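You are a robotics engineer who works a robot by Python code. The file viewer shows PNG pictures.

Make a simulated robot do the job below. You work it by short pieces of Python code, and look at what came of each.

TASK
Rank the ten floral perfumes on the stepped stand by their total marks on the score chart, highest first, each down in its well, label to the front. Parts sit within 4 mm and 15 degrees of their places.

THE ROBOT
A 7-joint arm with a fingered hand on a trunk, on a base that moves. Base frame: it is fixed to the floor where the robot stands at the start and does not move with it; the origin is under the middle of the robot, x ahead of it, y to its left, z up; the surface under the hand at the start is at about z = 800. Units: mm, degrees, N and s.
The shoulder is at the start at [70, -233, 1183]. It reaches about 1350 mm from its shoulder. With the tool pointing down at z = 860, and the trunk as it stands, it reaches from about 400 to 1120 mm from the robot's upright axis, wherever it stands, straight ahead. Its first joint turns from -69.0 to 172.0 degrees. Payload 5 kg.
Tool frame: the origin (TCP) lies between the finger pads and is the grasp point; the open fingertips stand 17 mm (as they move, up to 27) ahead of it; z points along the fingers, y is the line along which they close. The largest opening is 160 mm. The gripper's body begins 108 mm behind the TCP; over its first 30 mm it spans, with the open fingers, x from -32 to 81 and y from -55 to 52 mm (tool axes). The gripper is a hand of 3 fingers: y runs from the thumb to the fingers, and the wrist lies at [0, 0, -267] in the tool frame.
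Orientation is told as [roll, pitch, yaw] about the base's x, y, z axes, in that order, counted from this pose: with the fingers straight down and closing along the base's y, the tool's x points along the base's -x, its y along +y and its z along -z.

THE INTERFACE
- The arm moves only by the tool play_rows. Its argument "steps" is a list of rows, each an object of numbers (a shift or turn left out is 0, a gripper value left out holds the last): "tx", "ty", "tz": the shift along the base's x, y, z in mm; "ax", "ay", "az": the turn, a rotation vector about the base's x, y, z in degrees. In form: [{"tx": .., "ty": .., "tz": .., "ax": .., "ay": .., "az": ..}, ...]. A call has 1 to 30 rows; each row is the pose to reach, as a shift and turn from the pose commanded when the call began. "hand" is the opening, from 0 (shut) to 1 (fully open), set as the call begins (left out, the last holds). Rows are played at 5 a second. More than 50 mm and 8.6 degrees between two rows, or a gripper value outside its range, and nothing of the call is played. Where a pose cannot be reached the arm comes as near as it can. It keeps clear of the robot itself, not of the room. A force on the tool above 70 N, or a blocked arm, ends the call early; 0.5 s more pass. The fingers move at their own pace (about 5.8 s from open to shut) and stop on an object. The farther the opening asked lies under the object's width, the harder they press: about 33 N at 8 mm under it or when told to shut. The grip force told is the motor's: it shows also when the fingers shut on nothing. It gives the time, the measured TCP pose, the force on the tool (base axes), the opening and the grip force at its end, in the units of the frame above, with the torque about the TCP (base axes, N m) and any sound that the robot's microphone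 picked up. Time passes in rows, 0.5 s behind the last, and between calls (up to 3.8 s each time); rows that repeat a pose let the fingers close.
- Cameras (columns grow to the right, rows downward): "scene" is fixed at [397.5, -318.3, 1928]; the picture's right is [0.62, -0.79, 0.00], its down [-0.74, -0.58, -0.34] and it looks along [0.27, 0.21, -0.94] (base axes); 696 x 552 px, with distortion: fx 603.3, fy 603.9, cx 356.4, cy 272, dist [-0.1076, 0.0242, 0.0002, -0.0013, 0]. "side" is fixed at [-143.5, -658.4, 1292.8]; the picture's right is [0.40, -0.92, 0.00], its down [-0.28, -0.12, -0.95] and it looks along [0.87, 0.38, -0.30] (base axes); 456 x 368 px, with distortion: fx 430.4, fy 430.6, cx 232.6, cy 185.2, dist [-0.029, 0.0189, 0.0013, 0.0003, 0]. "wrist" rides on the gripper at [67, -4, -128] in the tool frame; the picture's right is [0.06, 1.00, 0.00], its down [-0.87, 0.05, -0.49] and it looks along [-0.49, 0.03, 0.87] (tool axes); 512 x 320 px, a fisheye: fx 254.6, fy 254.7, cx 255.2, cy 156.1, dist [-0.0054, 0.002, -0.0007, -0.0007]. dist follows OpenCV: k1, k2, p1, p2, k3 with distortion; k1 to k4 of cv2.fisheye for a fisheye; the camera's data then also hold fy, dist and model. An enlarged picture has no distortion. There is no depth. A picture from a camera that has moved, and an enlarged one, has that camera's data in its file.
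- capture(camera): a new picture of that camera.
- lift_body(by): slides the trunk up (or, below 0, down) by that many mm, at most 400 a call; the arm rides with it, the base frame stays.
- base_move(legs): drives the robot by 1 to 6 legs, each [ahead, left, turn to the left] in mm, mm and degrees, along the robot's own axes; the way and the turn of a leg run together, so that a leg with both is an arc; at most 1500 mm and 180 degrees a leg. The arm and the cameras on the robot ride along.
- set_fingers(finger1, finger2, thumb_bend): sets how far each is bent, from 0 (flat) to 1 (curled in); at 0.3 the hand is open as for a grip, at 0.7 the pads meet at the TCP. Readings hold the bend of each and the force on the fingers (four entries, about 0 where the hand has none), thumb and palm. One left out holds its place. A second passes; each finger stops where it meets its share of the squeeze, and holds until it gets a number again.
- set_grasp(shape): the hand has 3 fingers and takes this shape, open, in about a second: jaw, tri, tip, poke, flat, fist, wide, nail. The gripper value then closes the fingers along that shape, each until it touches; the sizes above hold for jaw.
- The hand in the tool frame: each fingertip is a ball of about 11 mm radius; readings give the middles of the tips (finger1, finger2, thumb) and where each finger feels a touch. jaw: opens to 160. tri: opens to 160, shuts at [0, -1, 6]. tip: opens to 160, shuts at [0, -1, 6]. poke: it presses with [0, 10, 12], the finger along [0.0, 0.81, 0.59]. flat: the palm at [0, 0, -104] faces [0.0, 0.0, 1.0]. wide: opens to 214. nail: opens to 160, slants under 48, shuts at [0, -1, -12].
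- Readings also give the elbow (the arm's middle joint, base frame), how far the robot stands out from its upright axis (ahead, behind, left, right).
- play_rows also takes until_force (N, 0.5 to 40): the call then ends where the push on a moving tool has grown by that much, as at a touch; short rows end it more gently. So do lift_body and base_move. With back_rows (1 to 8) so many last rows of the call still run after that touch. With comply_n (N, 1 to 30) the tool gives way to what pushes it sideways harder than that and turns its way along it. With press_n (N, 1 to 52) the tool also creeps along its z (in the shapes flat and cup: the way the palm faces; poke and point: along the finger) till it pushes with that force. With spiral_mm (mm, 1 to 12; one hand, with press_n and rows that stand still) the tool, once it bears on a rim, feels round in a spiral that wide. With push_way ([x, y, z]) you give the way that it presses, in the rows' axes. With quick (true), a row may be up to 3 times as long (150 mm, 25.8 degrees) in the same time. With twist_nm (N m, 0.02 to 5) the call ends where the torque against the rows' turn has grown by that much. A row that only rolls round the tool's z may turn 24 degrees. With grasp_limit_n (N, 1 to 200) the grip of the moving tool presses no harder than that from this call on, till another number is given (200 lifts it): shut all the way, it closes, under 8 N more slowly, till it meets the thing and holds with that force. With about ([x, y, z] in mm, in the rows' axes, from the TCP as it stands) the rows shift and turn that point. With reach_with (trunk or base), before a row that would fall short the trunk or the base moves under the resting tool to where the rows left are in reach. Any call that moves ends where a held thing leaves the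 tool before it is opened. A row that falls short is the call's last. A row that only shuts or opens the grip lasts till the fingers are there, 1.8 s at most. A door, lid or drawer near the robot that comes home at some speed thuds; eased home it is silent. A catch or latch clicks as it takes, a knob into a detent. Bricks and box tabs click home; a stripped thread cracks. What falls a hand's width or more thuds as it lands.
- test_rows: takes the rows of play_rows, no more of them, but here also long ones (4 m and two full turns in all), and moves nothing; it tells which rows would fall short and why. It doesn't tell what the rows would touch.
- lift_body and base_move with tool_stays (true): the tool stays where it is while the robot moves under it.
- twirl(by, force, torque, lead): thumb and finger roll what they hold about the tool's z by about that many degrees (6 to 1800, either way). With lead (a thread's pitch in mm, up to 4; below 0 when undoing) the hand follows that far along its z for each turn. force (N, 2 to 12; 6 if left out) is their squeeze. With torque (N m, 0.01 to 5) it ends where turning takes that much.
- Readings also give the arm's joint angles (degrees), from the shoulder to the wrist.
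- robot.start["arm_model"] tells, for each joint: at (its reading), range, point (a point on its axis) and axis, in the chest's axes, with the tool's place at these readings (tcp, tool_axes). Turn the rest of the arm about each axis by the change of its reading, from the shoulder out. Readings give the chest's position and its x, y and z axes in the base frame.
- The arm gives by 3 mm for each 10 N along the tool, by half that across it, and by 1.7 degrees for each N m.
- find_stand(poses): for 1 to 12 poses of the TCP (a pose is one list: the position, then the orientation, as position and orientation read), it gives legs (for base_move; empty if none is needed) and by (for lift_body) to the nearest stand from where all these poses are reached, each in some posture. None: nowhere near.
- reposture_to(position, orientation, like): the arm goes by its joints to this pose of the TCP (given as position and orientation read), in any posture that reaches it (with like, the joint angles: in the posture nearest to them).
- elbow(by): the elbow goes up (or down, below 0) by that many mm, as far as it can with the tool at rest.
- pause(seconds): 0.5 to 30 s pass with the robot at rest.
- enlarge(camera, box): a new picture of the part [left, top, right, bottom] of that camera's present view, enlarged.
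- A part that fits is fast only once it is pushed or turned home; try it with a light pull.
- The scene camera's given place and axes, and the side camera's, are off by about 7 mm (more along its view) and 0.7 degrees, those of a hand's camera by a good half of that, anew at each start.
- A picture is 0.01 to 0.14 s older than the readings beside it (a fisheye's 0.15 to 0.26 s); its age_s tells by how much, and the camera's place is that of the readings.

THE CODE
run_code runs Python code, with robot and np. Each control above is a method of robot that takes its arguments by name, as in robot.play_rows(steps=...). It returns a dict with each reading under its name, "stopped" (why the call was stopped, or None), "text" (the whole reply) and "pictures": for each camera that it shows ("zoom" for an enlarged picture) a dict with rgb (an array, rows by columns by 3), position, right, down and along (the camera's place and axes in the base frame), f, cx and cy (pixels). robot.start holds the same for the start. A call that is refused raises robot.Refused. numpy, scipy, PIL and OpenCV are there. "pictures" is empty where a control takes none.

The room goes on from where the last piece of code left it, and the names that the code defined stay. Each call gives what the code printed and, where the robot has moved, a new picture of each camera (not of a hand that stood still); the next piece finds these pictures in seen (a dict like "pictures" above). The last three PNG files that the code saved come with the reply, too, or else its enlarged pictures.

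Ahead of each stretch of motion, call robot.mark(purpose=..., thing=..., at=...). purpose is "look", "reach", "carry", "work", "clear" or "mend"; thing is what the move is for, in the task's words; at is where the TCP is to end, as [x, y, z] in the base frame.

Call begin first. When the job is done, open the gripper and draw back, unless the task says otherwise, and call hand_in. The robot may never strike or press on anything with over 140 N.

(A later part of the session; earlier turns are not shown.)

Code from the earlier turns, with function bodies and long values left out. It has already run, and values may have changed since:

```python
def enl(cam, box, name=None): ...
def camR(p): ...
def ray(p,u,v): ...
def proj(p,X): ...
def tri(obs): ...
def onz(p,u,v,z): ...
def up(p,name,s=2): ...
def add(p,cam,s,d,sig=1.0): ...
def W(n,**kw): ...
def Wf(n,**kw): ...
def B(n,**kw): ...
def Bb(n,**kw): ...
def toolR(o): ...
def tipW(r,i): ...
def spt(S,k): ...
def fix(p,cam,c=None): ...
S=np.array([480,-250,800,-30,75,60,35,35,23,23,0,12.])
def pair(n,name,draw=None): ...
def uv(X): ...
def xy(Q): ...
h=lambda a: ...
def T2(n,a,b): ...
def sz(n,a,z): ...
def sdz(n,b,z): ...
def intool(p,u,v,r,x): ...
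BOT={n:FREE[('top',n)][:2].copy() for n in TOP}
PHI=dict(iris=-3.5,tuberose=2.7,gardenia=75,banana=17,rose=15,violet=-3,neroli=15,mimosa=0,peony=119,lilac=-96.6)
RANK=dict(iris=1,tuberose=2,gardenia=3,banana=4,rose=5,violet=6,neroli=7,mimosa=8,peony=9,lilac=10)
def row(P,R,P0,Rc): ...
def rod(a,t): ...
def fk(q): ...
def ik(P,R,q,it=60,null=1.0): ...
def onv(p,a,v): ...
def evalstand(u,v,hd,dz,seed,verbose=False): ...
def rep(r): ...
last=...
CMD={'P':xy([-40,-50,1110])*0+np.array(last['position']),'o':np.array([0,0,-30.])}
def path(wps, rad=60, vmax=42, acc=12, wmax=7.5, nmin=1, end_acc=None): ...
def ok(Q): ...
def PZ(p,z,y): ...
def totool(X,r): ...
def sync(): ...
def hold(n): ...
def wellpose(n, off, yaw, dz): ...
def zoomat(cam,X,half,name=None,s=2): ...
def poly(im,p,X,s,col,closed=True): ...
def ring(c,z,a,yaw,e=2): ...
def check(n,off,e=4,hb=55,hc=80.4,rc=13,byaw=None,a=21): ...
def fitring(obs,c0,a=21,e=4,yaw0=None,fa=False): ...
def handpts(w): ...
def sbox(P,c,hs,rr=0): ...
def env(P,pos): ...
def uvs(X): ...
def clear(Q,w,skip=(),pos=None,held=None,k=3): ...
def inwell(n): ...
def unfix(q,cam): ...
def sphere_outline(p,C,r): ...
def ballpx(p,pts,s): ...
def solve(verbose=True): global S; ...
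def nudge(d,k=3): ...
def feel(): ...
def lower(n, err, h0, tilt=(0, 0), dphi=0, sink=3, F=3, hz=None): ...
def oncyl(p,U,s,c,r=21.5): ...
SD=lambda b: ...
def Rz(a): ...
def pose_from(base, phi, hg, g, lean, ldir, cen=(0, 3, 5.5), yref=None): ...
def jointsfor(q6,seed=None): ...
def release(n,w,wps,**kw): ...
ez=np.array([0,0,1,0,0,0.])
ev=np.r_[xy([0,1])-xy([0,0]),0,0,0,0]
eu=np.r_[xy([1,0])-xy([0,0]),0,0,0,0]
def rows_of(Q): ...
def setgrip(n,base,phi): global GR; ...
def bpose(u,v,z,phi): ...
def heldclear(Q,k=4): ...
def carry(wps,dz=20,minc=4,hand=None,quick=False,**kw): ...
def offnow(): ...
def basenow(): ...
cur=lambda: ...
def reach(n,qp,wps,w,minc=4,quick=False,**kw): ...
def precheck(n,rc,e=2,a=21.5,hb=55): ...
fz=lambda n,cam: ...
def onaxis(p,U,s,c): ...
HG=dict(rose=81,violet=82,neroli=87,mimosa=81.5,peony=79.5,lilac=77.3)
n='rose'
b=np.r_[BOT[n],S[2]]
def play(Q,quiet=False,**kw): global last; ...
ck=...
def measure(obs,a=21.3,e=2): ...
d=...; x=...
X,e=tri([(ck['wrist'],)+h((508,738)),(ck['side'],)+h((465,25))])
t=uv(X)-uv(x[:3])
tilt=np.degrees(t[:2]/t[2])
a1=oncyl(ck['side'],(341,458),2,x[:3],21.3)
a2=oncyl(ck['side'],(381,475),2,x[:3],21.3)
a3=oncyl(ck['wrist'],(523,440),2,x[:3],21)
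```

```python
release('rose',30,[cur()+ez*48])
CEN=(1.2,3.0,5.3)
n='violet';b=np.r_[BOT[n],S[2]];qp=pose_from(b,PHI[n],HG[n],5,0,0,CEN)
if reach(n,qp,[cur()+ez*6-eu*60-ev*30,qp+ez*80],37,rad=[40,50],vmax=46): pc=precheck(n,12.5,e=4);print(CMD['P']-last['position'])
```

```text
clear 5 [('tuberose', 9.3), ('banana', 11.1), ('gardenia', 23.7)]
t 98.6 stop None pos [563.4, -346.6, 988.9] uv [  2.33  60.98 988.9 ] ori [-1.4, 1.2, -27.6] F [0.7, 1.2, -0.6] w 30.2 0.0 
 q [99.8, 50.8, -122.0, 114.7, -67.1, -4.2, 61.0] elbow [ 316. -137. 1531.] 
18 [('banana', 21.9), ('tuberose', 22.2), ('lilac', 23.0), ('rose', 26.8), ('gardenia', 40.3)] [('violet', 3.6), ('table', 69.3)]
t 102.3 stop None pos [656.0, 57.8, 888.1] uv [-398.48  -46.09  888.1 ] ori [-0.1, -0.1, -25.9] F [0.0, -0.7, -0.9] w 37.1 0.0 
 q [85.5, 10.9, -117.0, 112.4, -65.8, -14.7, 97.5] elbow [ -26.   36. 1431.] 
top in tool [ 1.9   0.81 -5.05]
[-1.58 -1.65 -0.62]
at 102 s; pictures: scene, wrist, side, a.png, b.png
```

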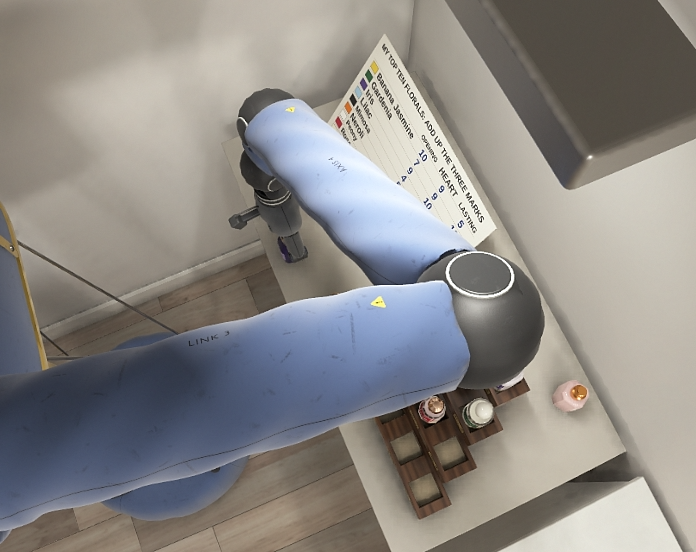

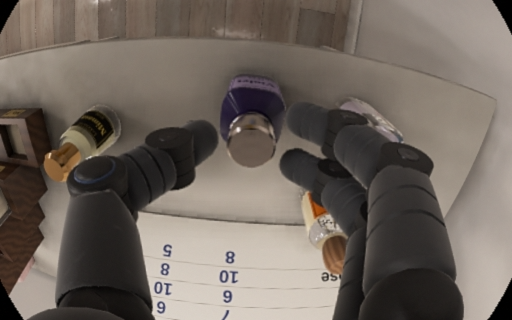

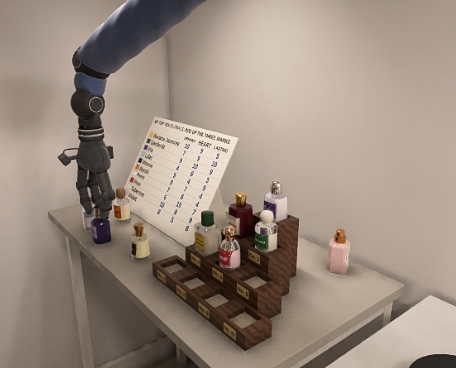

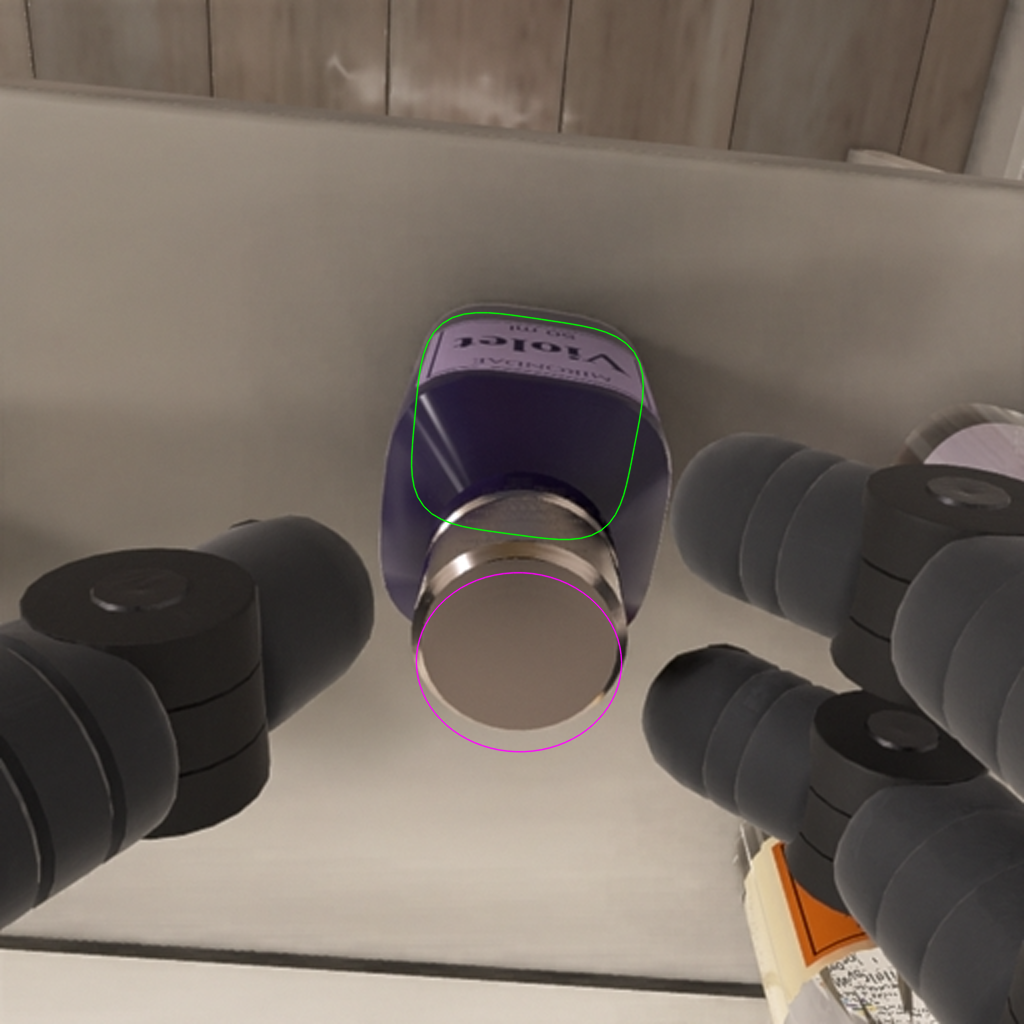

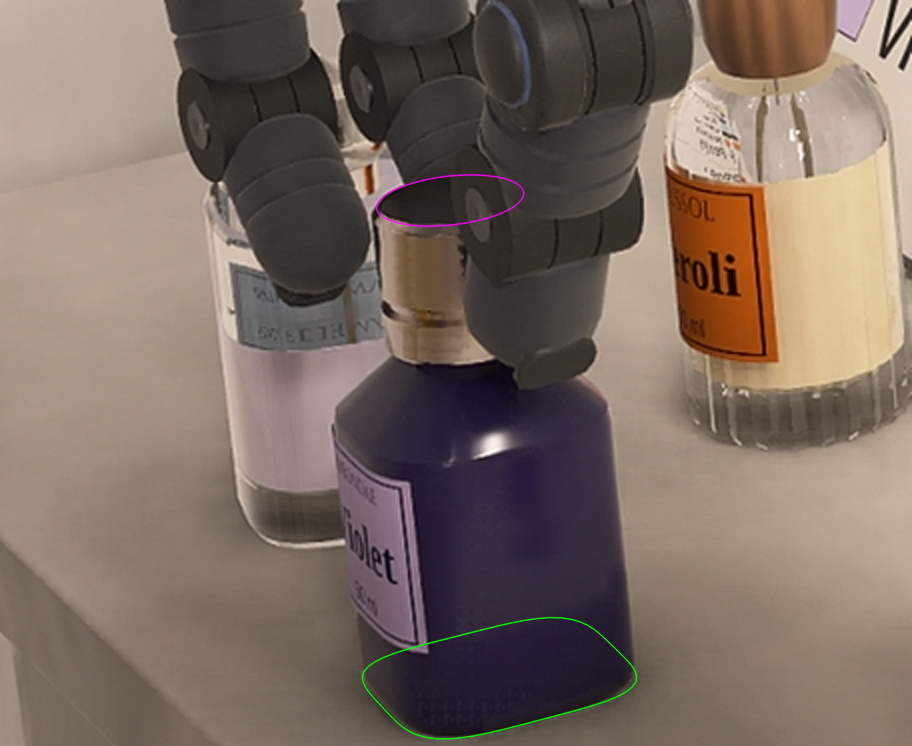

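```python
play(hold(2),hand=12/160,grasp_limit_n=12);feel()
pc=precheck(n,12.5,e=4);print(CMD['P']-last['position'])
```

```text
t 103.6 stop None pos [655.9, 57.7, 888.0] uv [-398.35  -46.13  888.  ] ori [-0.1, -0.1, -25.9] F [0.5, 0.6, 0.8] w 19.8 11.8 
 q [85.5, 10.9, -117.0, 112.4, -65.8, -14.8, 97.5] elbow [ -23.   40. 1427.] 
tips [[15.5, 19.1, 5.8], [-14.6, 18.2, 4.8], [0.1, -19.7, 4.6]] touch [[9.7, 11.3, 6.6], [-9.2, 12.9, 4.4], [1.9, -10.3, 4.3]] ff [4.5, 3.9, 0.1, 0.0, 8.0, 0.0]
top in tool [ 1.85  0.95 -5.15]
[-1.48 -1.55 -0.52]
at 104 s; pictures: scene, wrist, side, a.png, b.png
```

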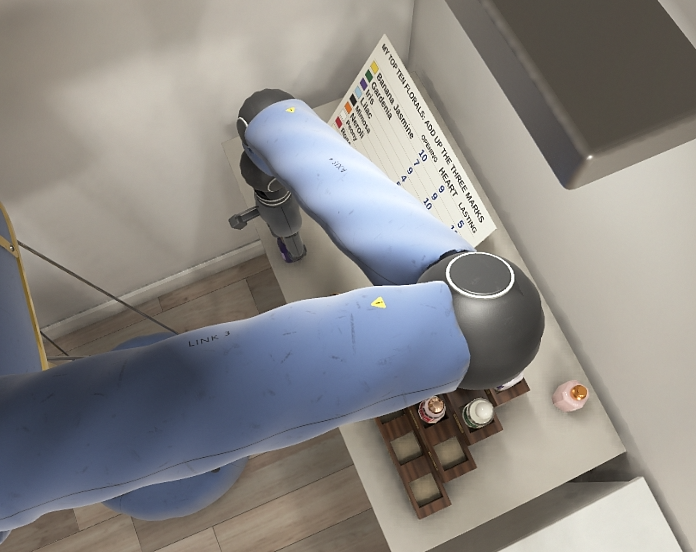

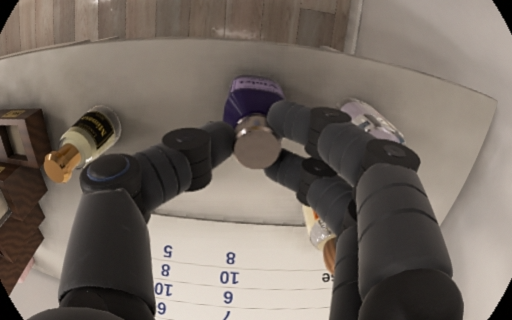

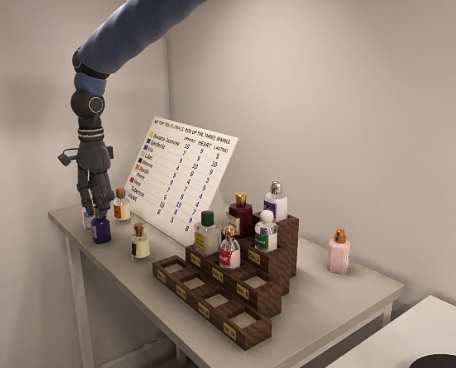

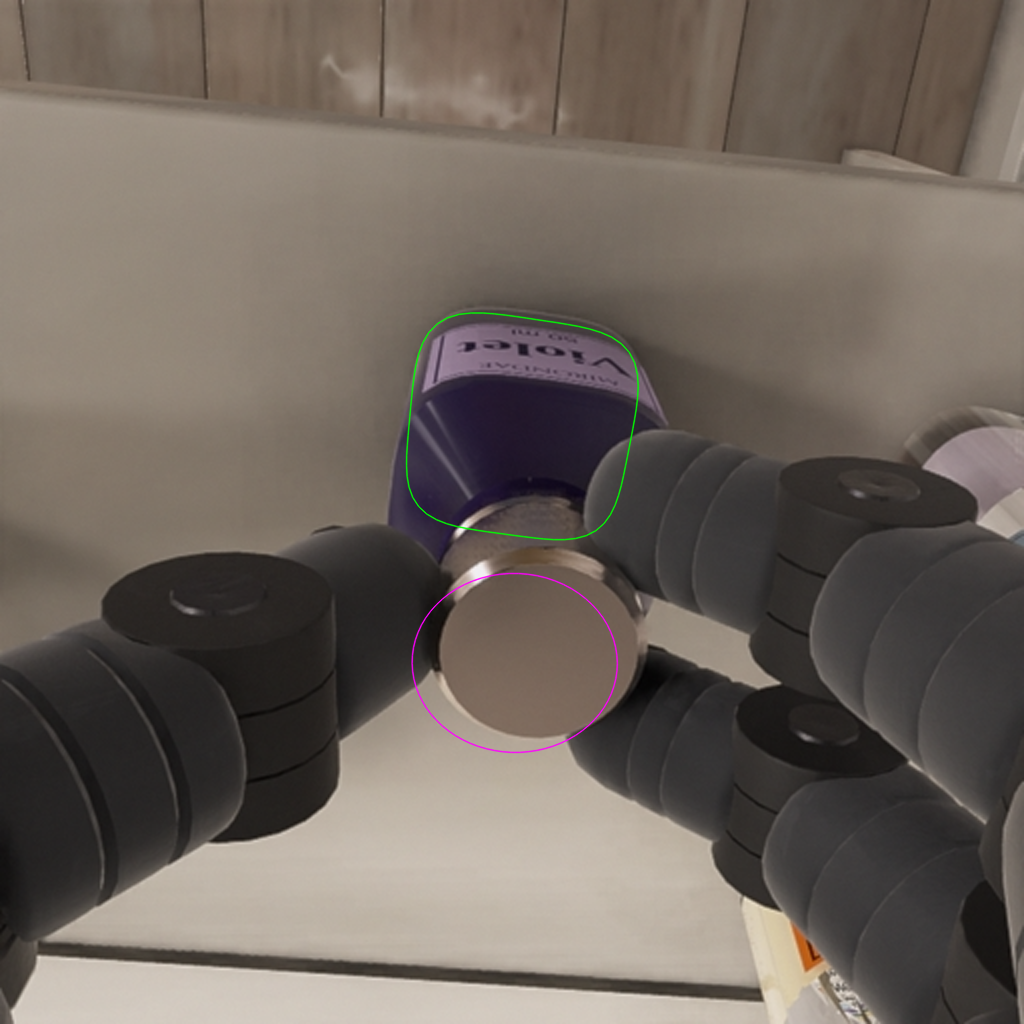

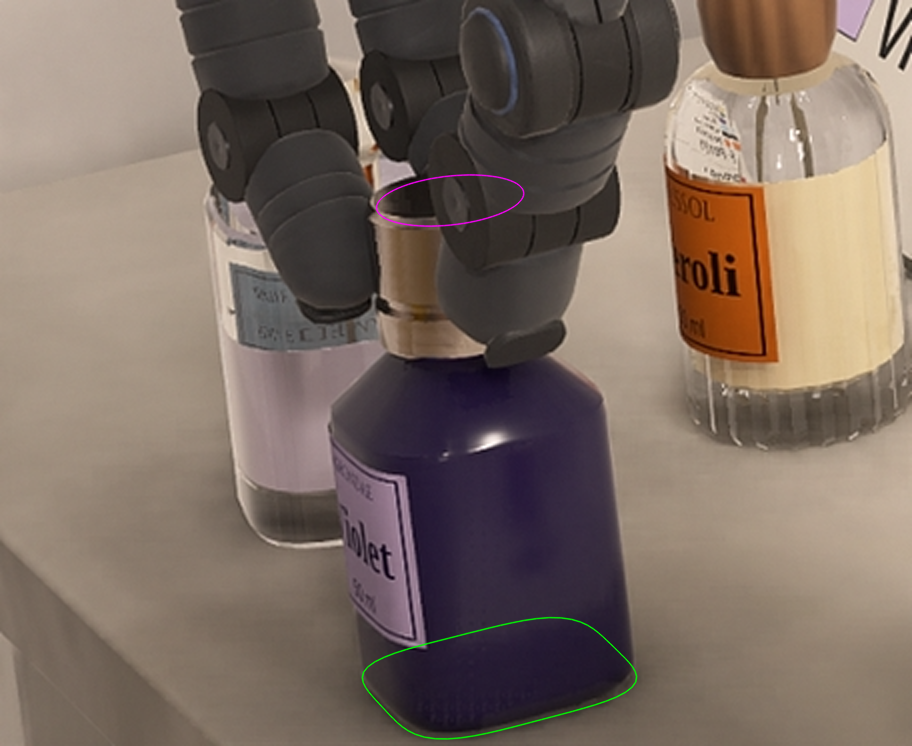

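```python
CMD['P']+=0.5*(np.array(last['position'])-CMD['P'])
setgrip(n,b+[0,0,.7],PHI[n])
if carry([(-398,-47,925,-3),(-20,-12,918,0),(78,15,903,0),(78,61.7,897,0)],rad=[70,70,30,16],vmax=42):
    ck=check(n,offnow(),e=4,hb=53,hc=93,rc=12,a=21.8)
```

```text
22 [('gardenia', 17.6), ('rose', 24.5), ('lilac', 30.0), ('step2', 44.7)] [('step1', 7.9), ('step2', 8.9), ('rose', 19.6), ('gardenia', 24.2)]
t 108.2 stop None pos [528.9, -414.2, 961.3] uv [ 78.21  62.06 961.3 ] ori [-0.4, 0.0, -23.1] F [-0.9, 0.1, -2.1] w 19.1 11.6 
 q [98.4, 57.7, -123.6, 111.7, -64.0, -6.0, 46.7] elbow [ 359. -190. 1516.] 
tips [[15.5, 19.1, 5.8], [-14.6, 18.2, 4.8], [0.5, -19.0, 4.3]] touch [[10.5, 12.0, 6.3], [-8.8, 12.7, 4.6], [2.1, -10.3, 4.6]] ff [5.2, 4.1, 0.0, 0.0, 8.6, 0.1]
base vs well floor [-0.12 -1.72 19.77]
at 108 s; pictures: scene, wrist, side, a.png, b.png, c.png
```

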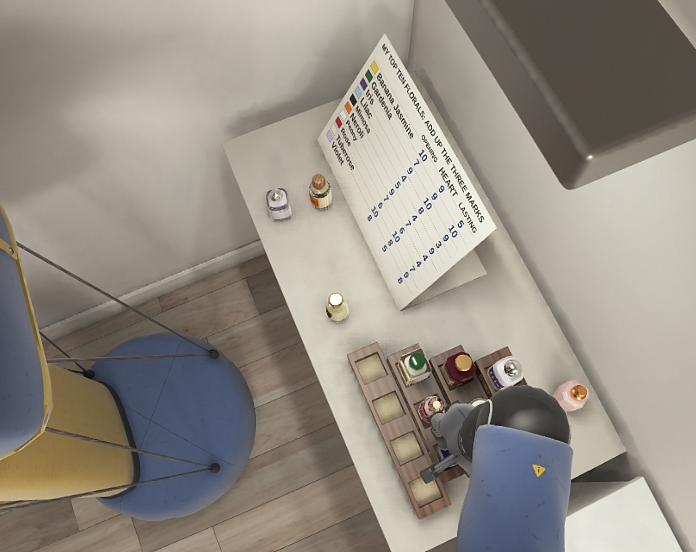

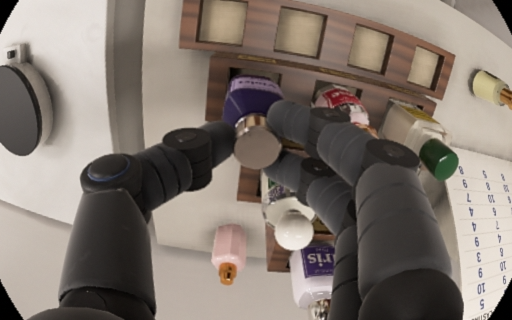

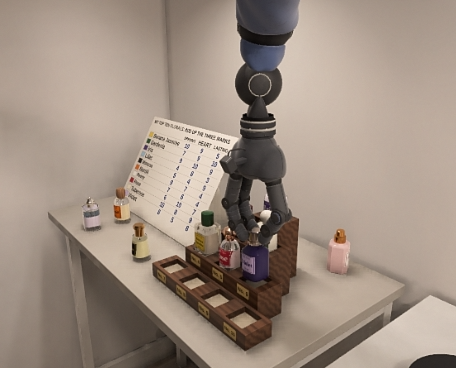

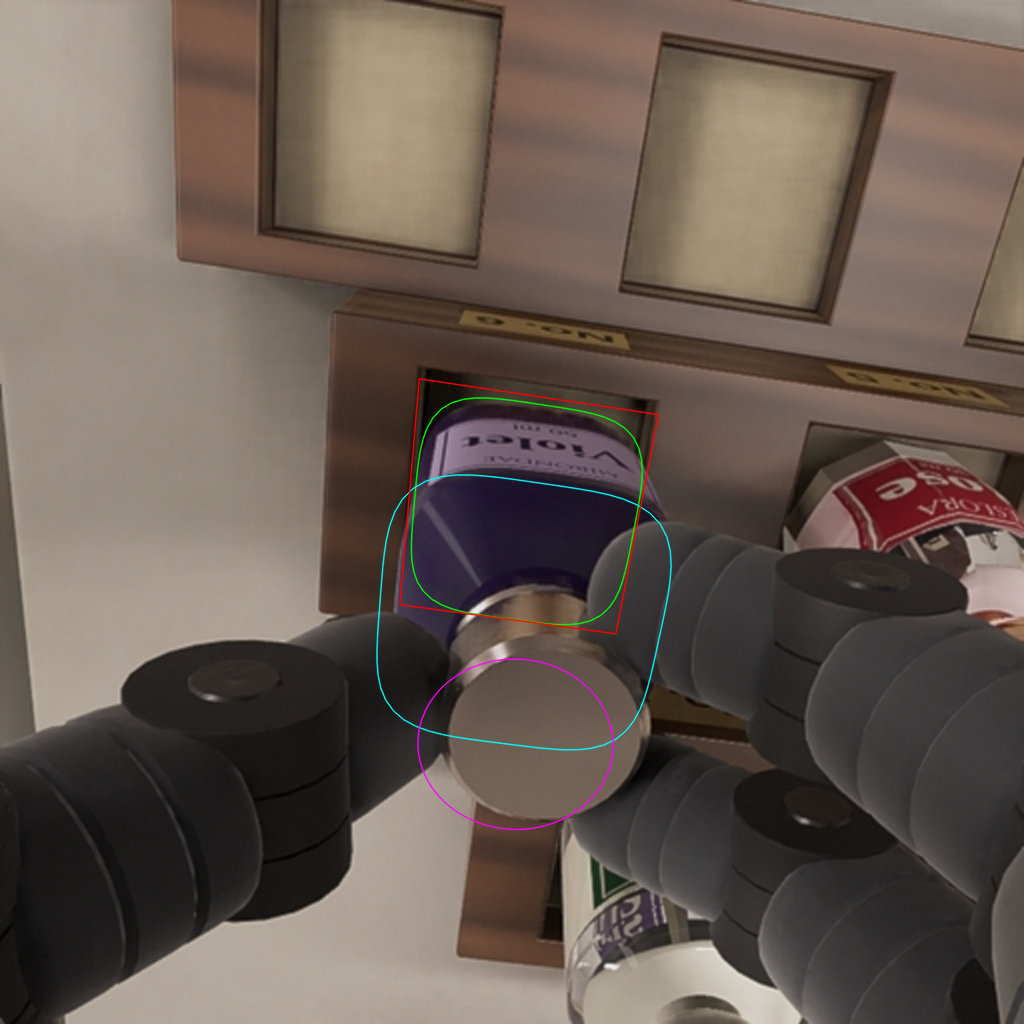

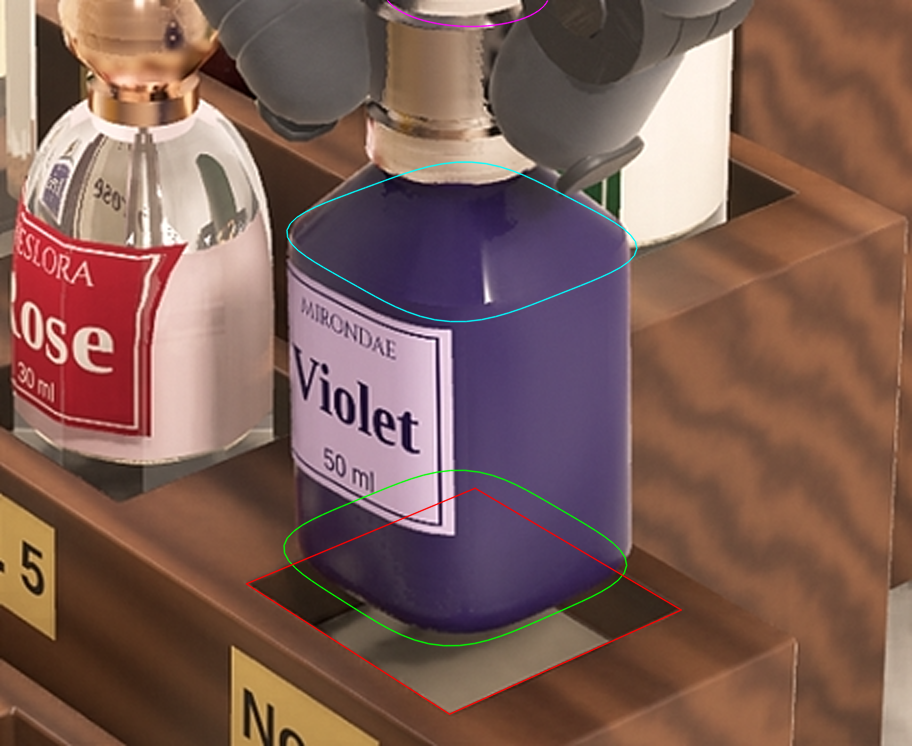

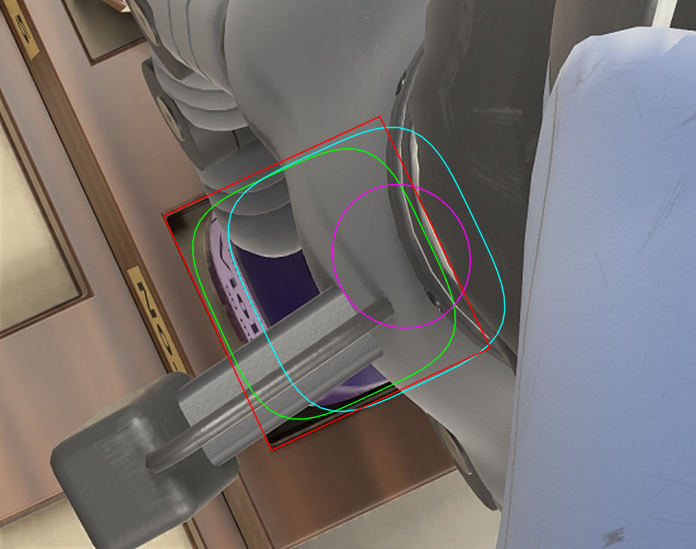

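```python
sh=lambda pts,d:[(a+d[0],b_+d[1]) for a,b_ in pts]
d,x=measure([(ck['wrist'],2,sh([(432,425),(455,406),(490,400),(540,403),(585,412),(620,430)],(2,12))),(ck['side'],2,[(302,560),(340,588),(400,621),(440,634),(475,634),(530,618),(590,593),(625,565)]),(ck['scene'],1,[(205,262),(215,297),(236,340),(320,405)])],a=21.5,e=3.7)
X=onz(ck['wrist'],*h((546+3,739+19)),x[2]+93);t=uv(X)-uv(x[:3]);tilt=np.degrees(t[:2]/t[2]);print(t,tilt)
assert np.abs(d[:2]).max()<5 and abs(x[3]-S[3])<6
lower(n,d[:2],d[2],tilt=tilt,dphi=x[3]-S[3])
zoomat('side',spt(S,('f',6,'C'))+[0,0,40],30,'a.png');
```

```text
base [-1.04  0.04 19.84] yaw -0.1827035402131294 a 21.544683899511277 2.0801227358501104
[-3.43 -0.94 93.  ] [-2.11 -0.58]
t 110.7 stop stopped in row 9: the force on the tool changed by as much as was asked; the commanded pose now lies on the row's line, as far along as the tool got pos [528.1, -420.9, 942.6] uv [ 84.51  64.49 942.6 ] ori [2.1, 0.1, -22.6] F [0.3, 0.6, 0.7] w 19.1 12.1 
 q [96.4, 58.6, -123.2, 109.5, -61.5, -4.4, 43.1] elbow [ 365. -195. 1507.] 
base height over floor 1.250625884727583 xy err [2.06 1.57]
tips [[15.5, 19.1, 5.8], [-14.6, 18.2, 4.8], [0.5, -19.0, 4.3]] touch [[9.7, 12.1, 6.5], [-9.3, 12.7, 4.4], [2.1, -10.2, 3.8]] ff [5.9, 4.1, 0.0, 0.0, 8.6, 0.1]
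at 111 s; pictures: scene, wrist, side, a.png
```

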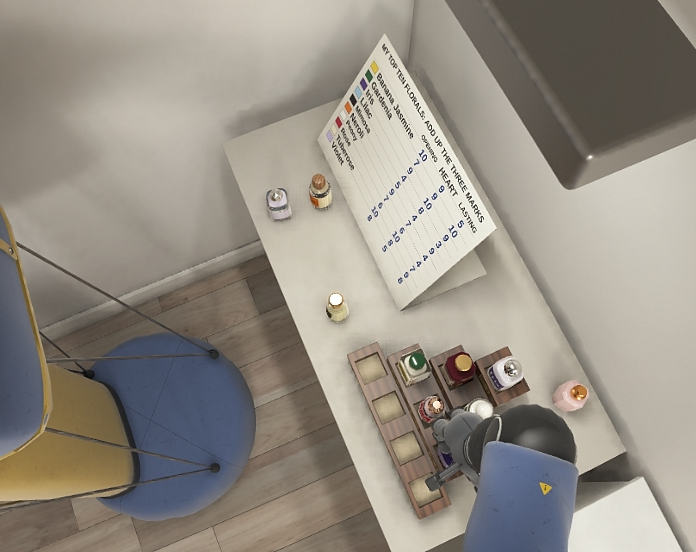

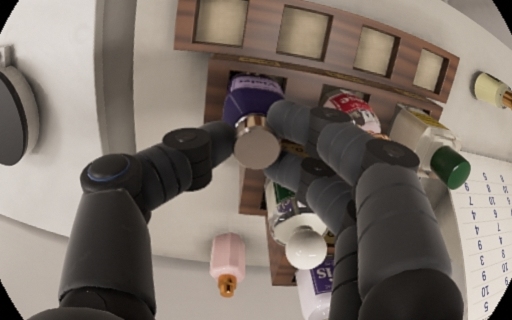

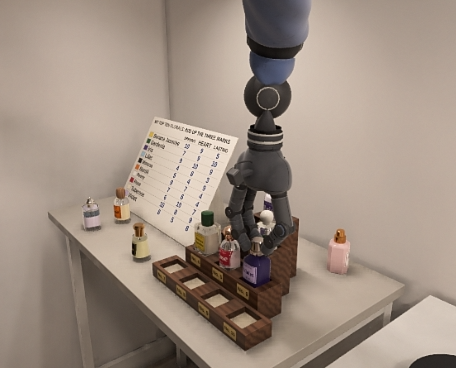

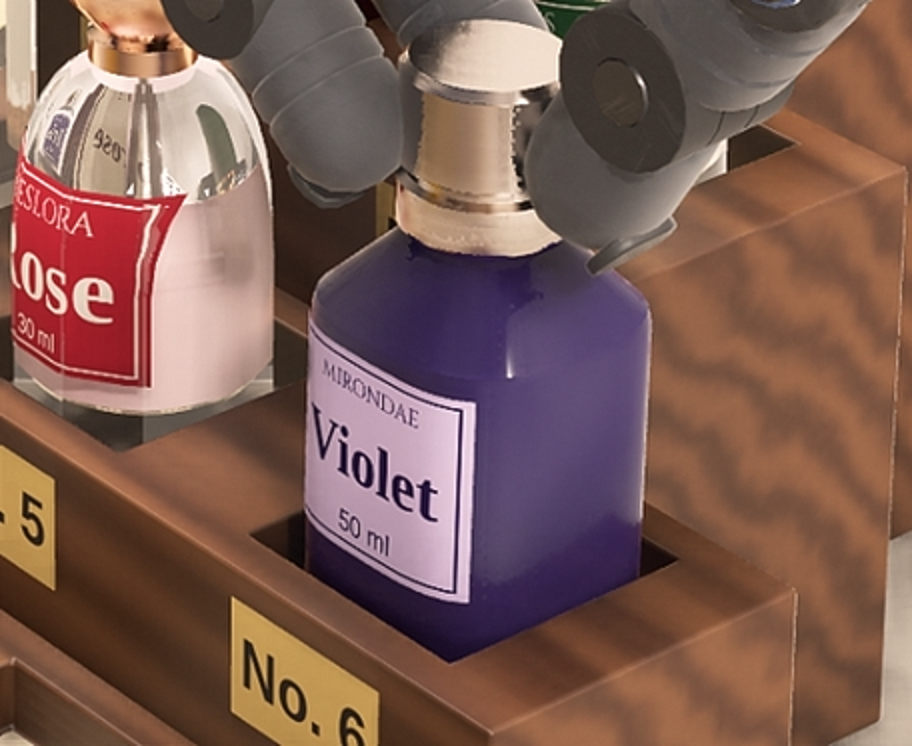

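```python
release('violet',32,[cur()+ez*48]);print(CMD['P']-last['position'])
CMD['P']+=0.5*(np.array(last['position'])-CMD['P'])
CEN=(1.0,3.4,5.3)
n='neroli';b=np.r_[BOT[n],S[2]];qp=pose_from(b,PHI[n],HG[n]-.5,0,0,0,CEN)
if reach(n,qp,[cur()+ez*6-eu*60-ev*25,PZ(xy([-200,35]),990,S[3]),qp+ez*80],37,rad=[40,80,45],vmax=46): pc=precheck(n,10.3);print(CMD['P']-last['position'])
```

```text
clear 5 [('gardenia', 11.6), ('rose', 14.2), ('step2', 27.6)]
t 113.1 stop None pos [528.1, -419.6, 990.1] uv [ 83.36  63.88 990.1 ] ori [2.1, 0.1, -22.7] F [1.1, 0.9, 0.0] w 32.2 0.1 
 q [99.7, 60.0, -121.2, 111.9, -65.8, -2.6, 44.5] elbow [ 374. -208. 1521.] 
[ 0.73 -0.02  0.5 ]
21 [('banana', 24.4), ('gardenia', 25.8), ('violet', 25.9), ('rose', 30.4), ('lilac', 41.8)] [('neroli', 4.6), ('chart', 60.7)]
t 117.4 stop None pos [778.5, 83.7, 891.6] uv [-478.62   50.12  891.6 ] ori [-0.1, -0.1, -26.8] F [-0.1, -0.2, -0.5] w 35.7 0.1 
 q [85.5, 4.0, -114.2, 95.5, -66.3, -7.0, 89.9] elbow [ -94.   48. 1430.] 
top in tool [ 1.14  1.92 -8.78]
[-0.8  -1.24  0.38]
at 117 s; pictures: scene, wrist, side, a.png, b.png
```

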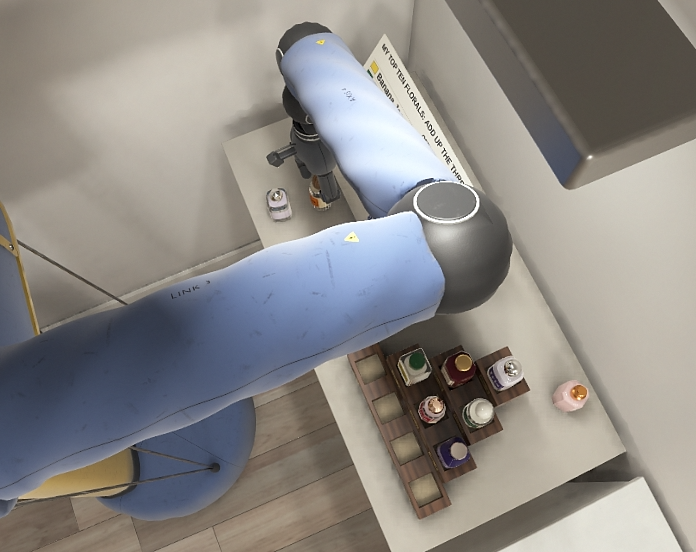

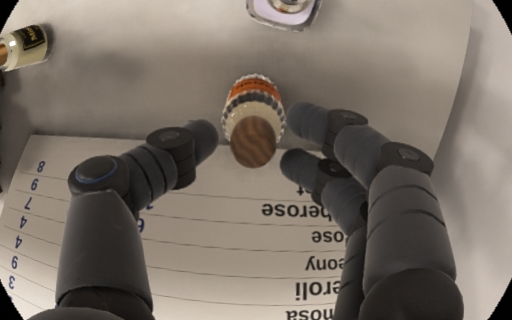

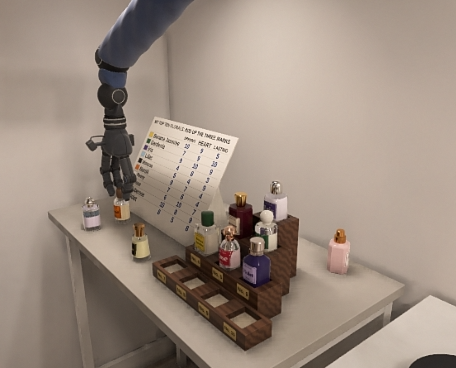

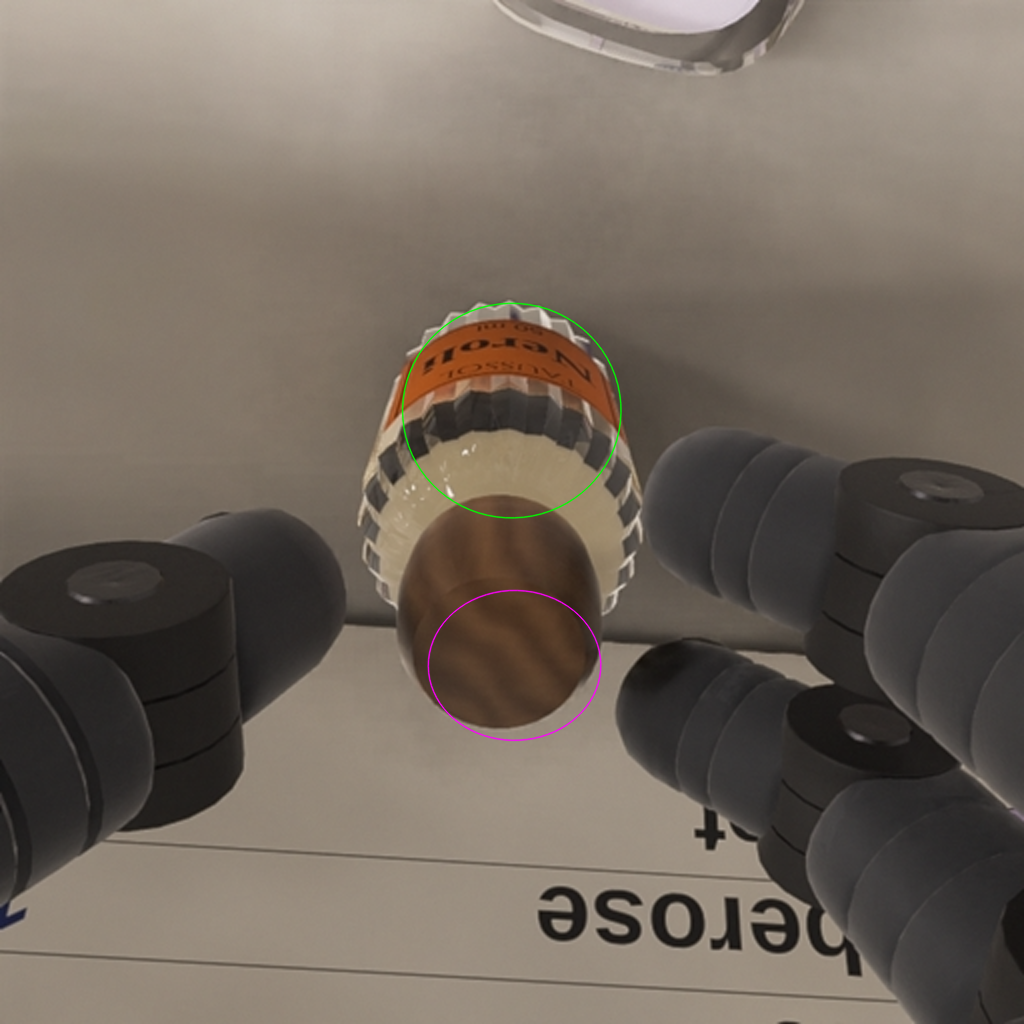

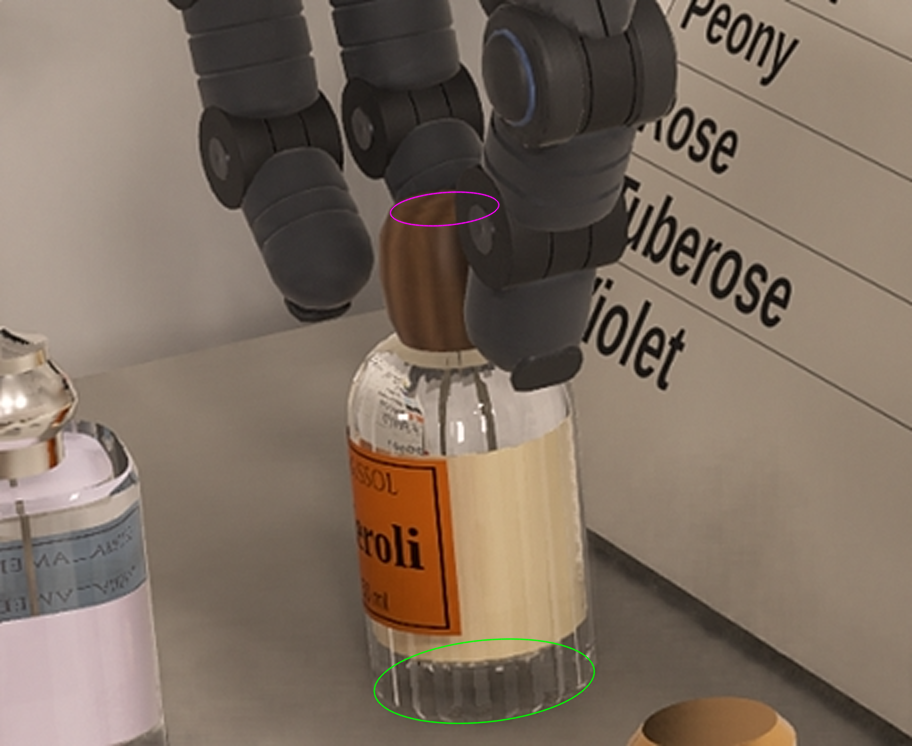

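```python
play(nudge([0,-1.5,0],6),hand=12/160,grasp_limit_n=12);feel()
def good(): 
    f=last['finger forces'];return min(f[0],f[1])>1.5 and f[4]>4 and 13<last['grip_width']<23
if good():
    setgrip(n,b,PHI[n])
    if carry([(-478,49,900,1),(-300,45,912,0),(-170,20,895,0),(-117,0,868,0)],rad=[60,60,40,18],vmax=42):
        ck=check(n,offnow(),e=2,hb=60,hc=100,rc=10.3,a=21.5)
```

```text
t 118.7 stop None pos [777.3, 81.1, 891.4] uv [-475.76   50.27  891.4 ] ori [-0.1, -0.2, -26.8] F [0.2, -0.2, -0.8] w 16.8 12.3 
 q [85.5, 4.1, -114.2, 95.6, -66.2, -7.2, 89.8] elbow [ -92.   43. 1434.] 
tips [[14.4, 18.7, 6.2], [-15.5, 18.0, 5.7], [-0.1, -18.0, 5.4]] touch [[9.3, 12.6, 3.7], [-9.2, 12.5, 3.7], [-0.7, -9.5, 2.6]] ff [4.8, 5.3, 0.0, 0.0, 9.5, 0.0]
18 [('banana', 26.3), ('lilac', 45.0), ('step1', 49.8), ('rose', 60.1)] [('step1', 7.1), ('step0', 7.9), ('mimosa', 19.2), ('banana', 23.2)]
t 122.7 stop None pos [563.9, -216.8, 929.7] uv [-112.67    0.78  929.7 ] ori [-0.2, 0.1, -27.7] F [0.9, -0.5, -1.1] w 16.8 12.1 
 q [91.4, 42.2, -120.1, 120.5, -64.2, -13.9, 74.6] elbow [ 256.  -77. 1486.] 
tips [[14.4, 18.7, 6.2], [-15.5, 18.0, 5.7], [-0.1, -18.0, 5.4]] touch [[7.8, 13.6, 4.0], [-9.6, 11.8, 4.5], [0.1, -8.6, 3.0]] ff [5.0, 5.4, 0.0, 0.0, 9.3, 0.0]
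base vs well floor [-0.29 -0.97 19.19]
at 123 s; pictures: scene, wrist, side, a.png, b.png, c.png
```

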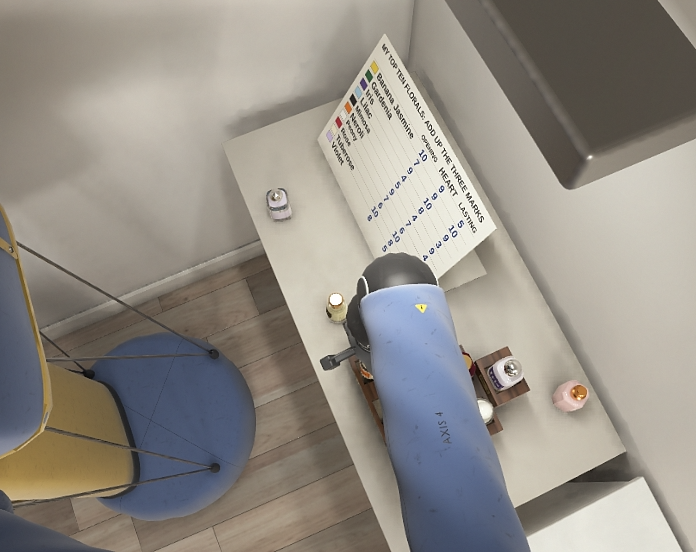

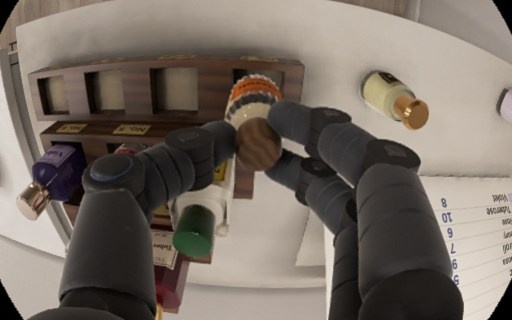

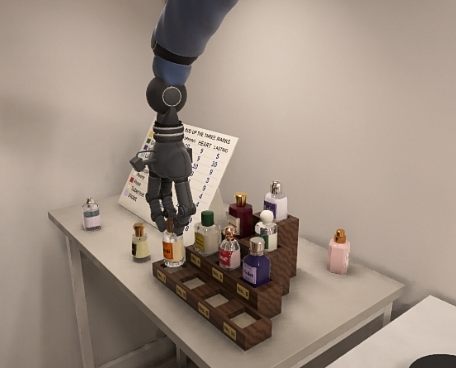

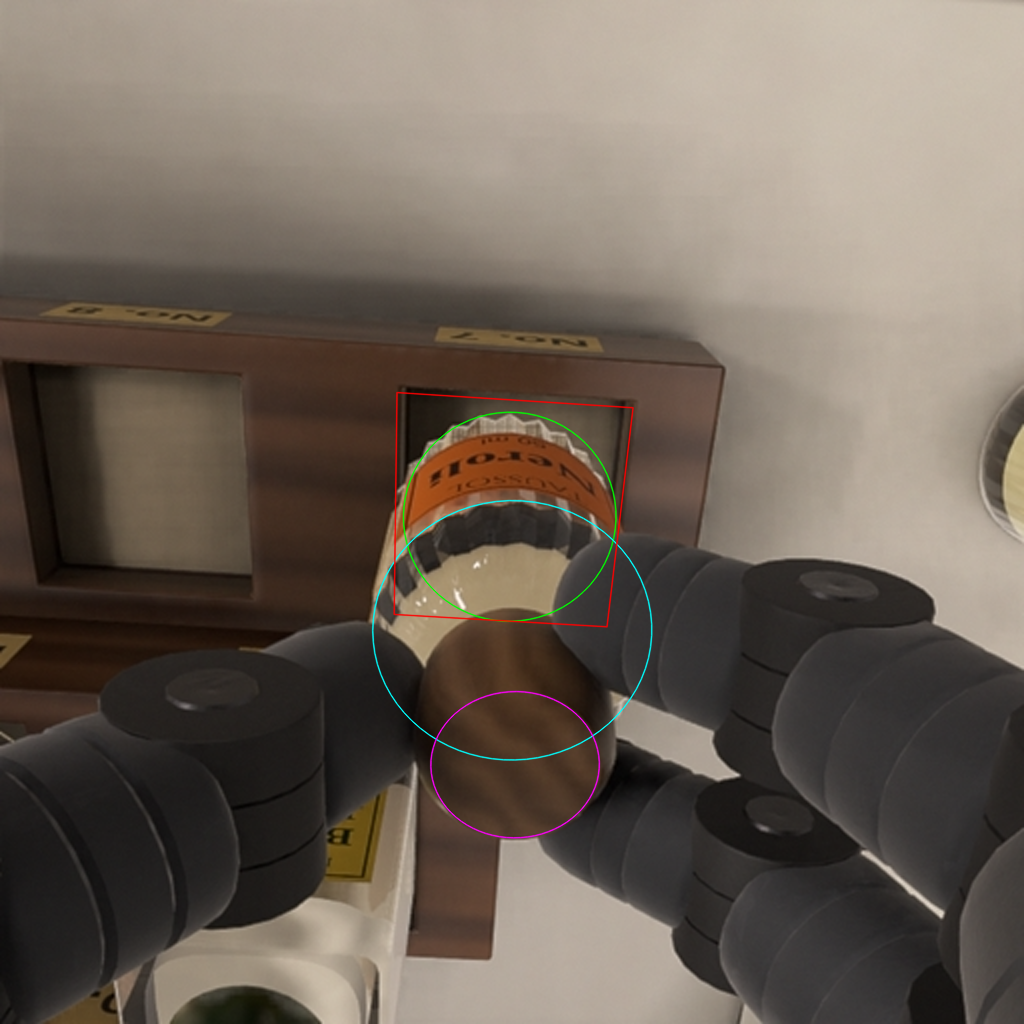

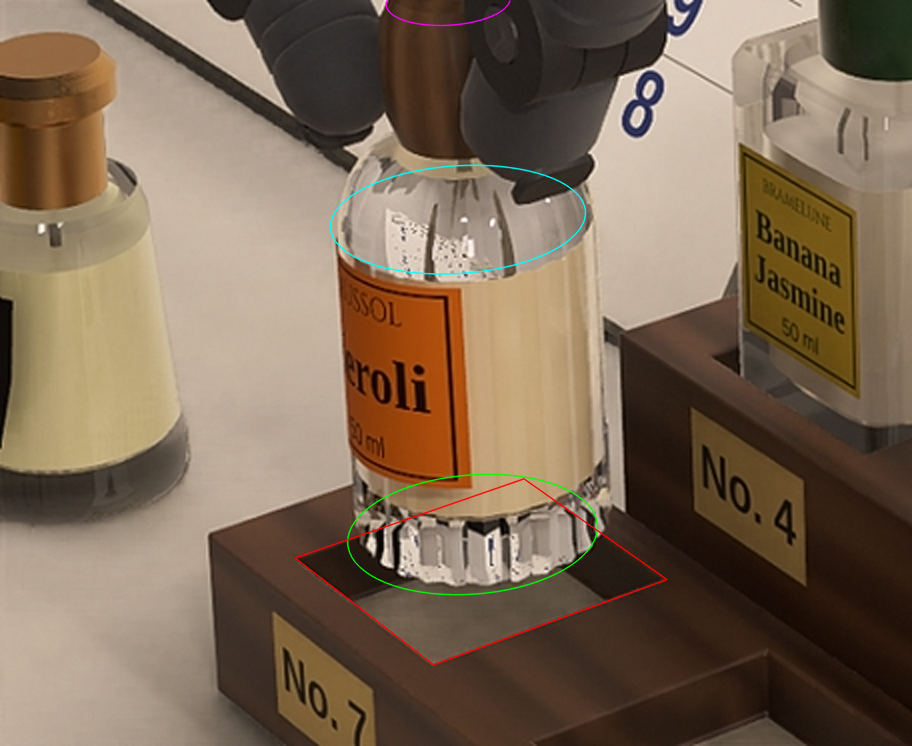

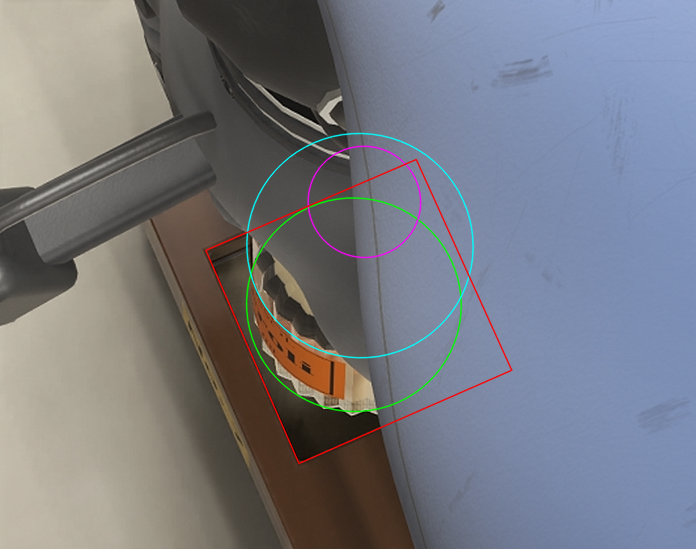

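```python
a3=oncyl(ck['wrist'],(514+3,441-2),2,basenow(),21.3);print(a3)
lower(n,(1.4,1.1),19.7,dphi=a3[0])
zoomat('side',spt(S,('f',7,'C'))+[0,0,40],30,'a.png');
```

```text
(0.5, 59.7)
t 125.2 stop stopped in row 9: the force on the tool changed by as much as was asked; the commanded pose now lies on the row's line, as far along as the tool got pos [564.6, -215.9, 909.0] uv [-113.79    0.98  909.  ] ori [-0.2, 0.0, -28.0] F [0.0, 0.4, -1.8] w 16.8 12.2 
 q [89.5, 41.9, -120.2, 119.1, -63.3, -15.0, 74.1] elbow [ 253.  -76. 1468.] 
base height over floor -1.0 xy err [0.28 1.32]
tips [[15.4, 19.3, 4.8], [-15.5, 18.0, 5.7], [-0.1, -18.0, 5.4]] touch [[9.8, 12.5, 4.5], [-8.6, 12.1, 3.8], [1.3, -9.2, 2.7]] ff [6.1, 6.1, 0.1, 0.0, 9.7, 0.1]
at 125 s; pictures: scene, wrist, side, a.png
```

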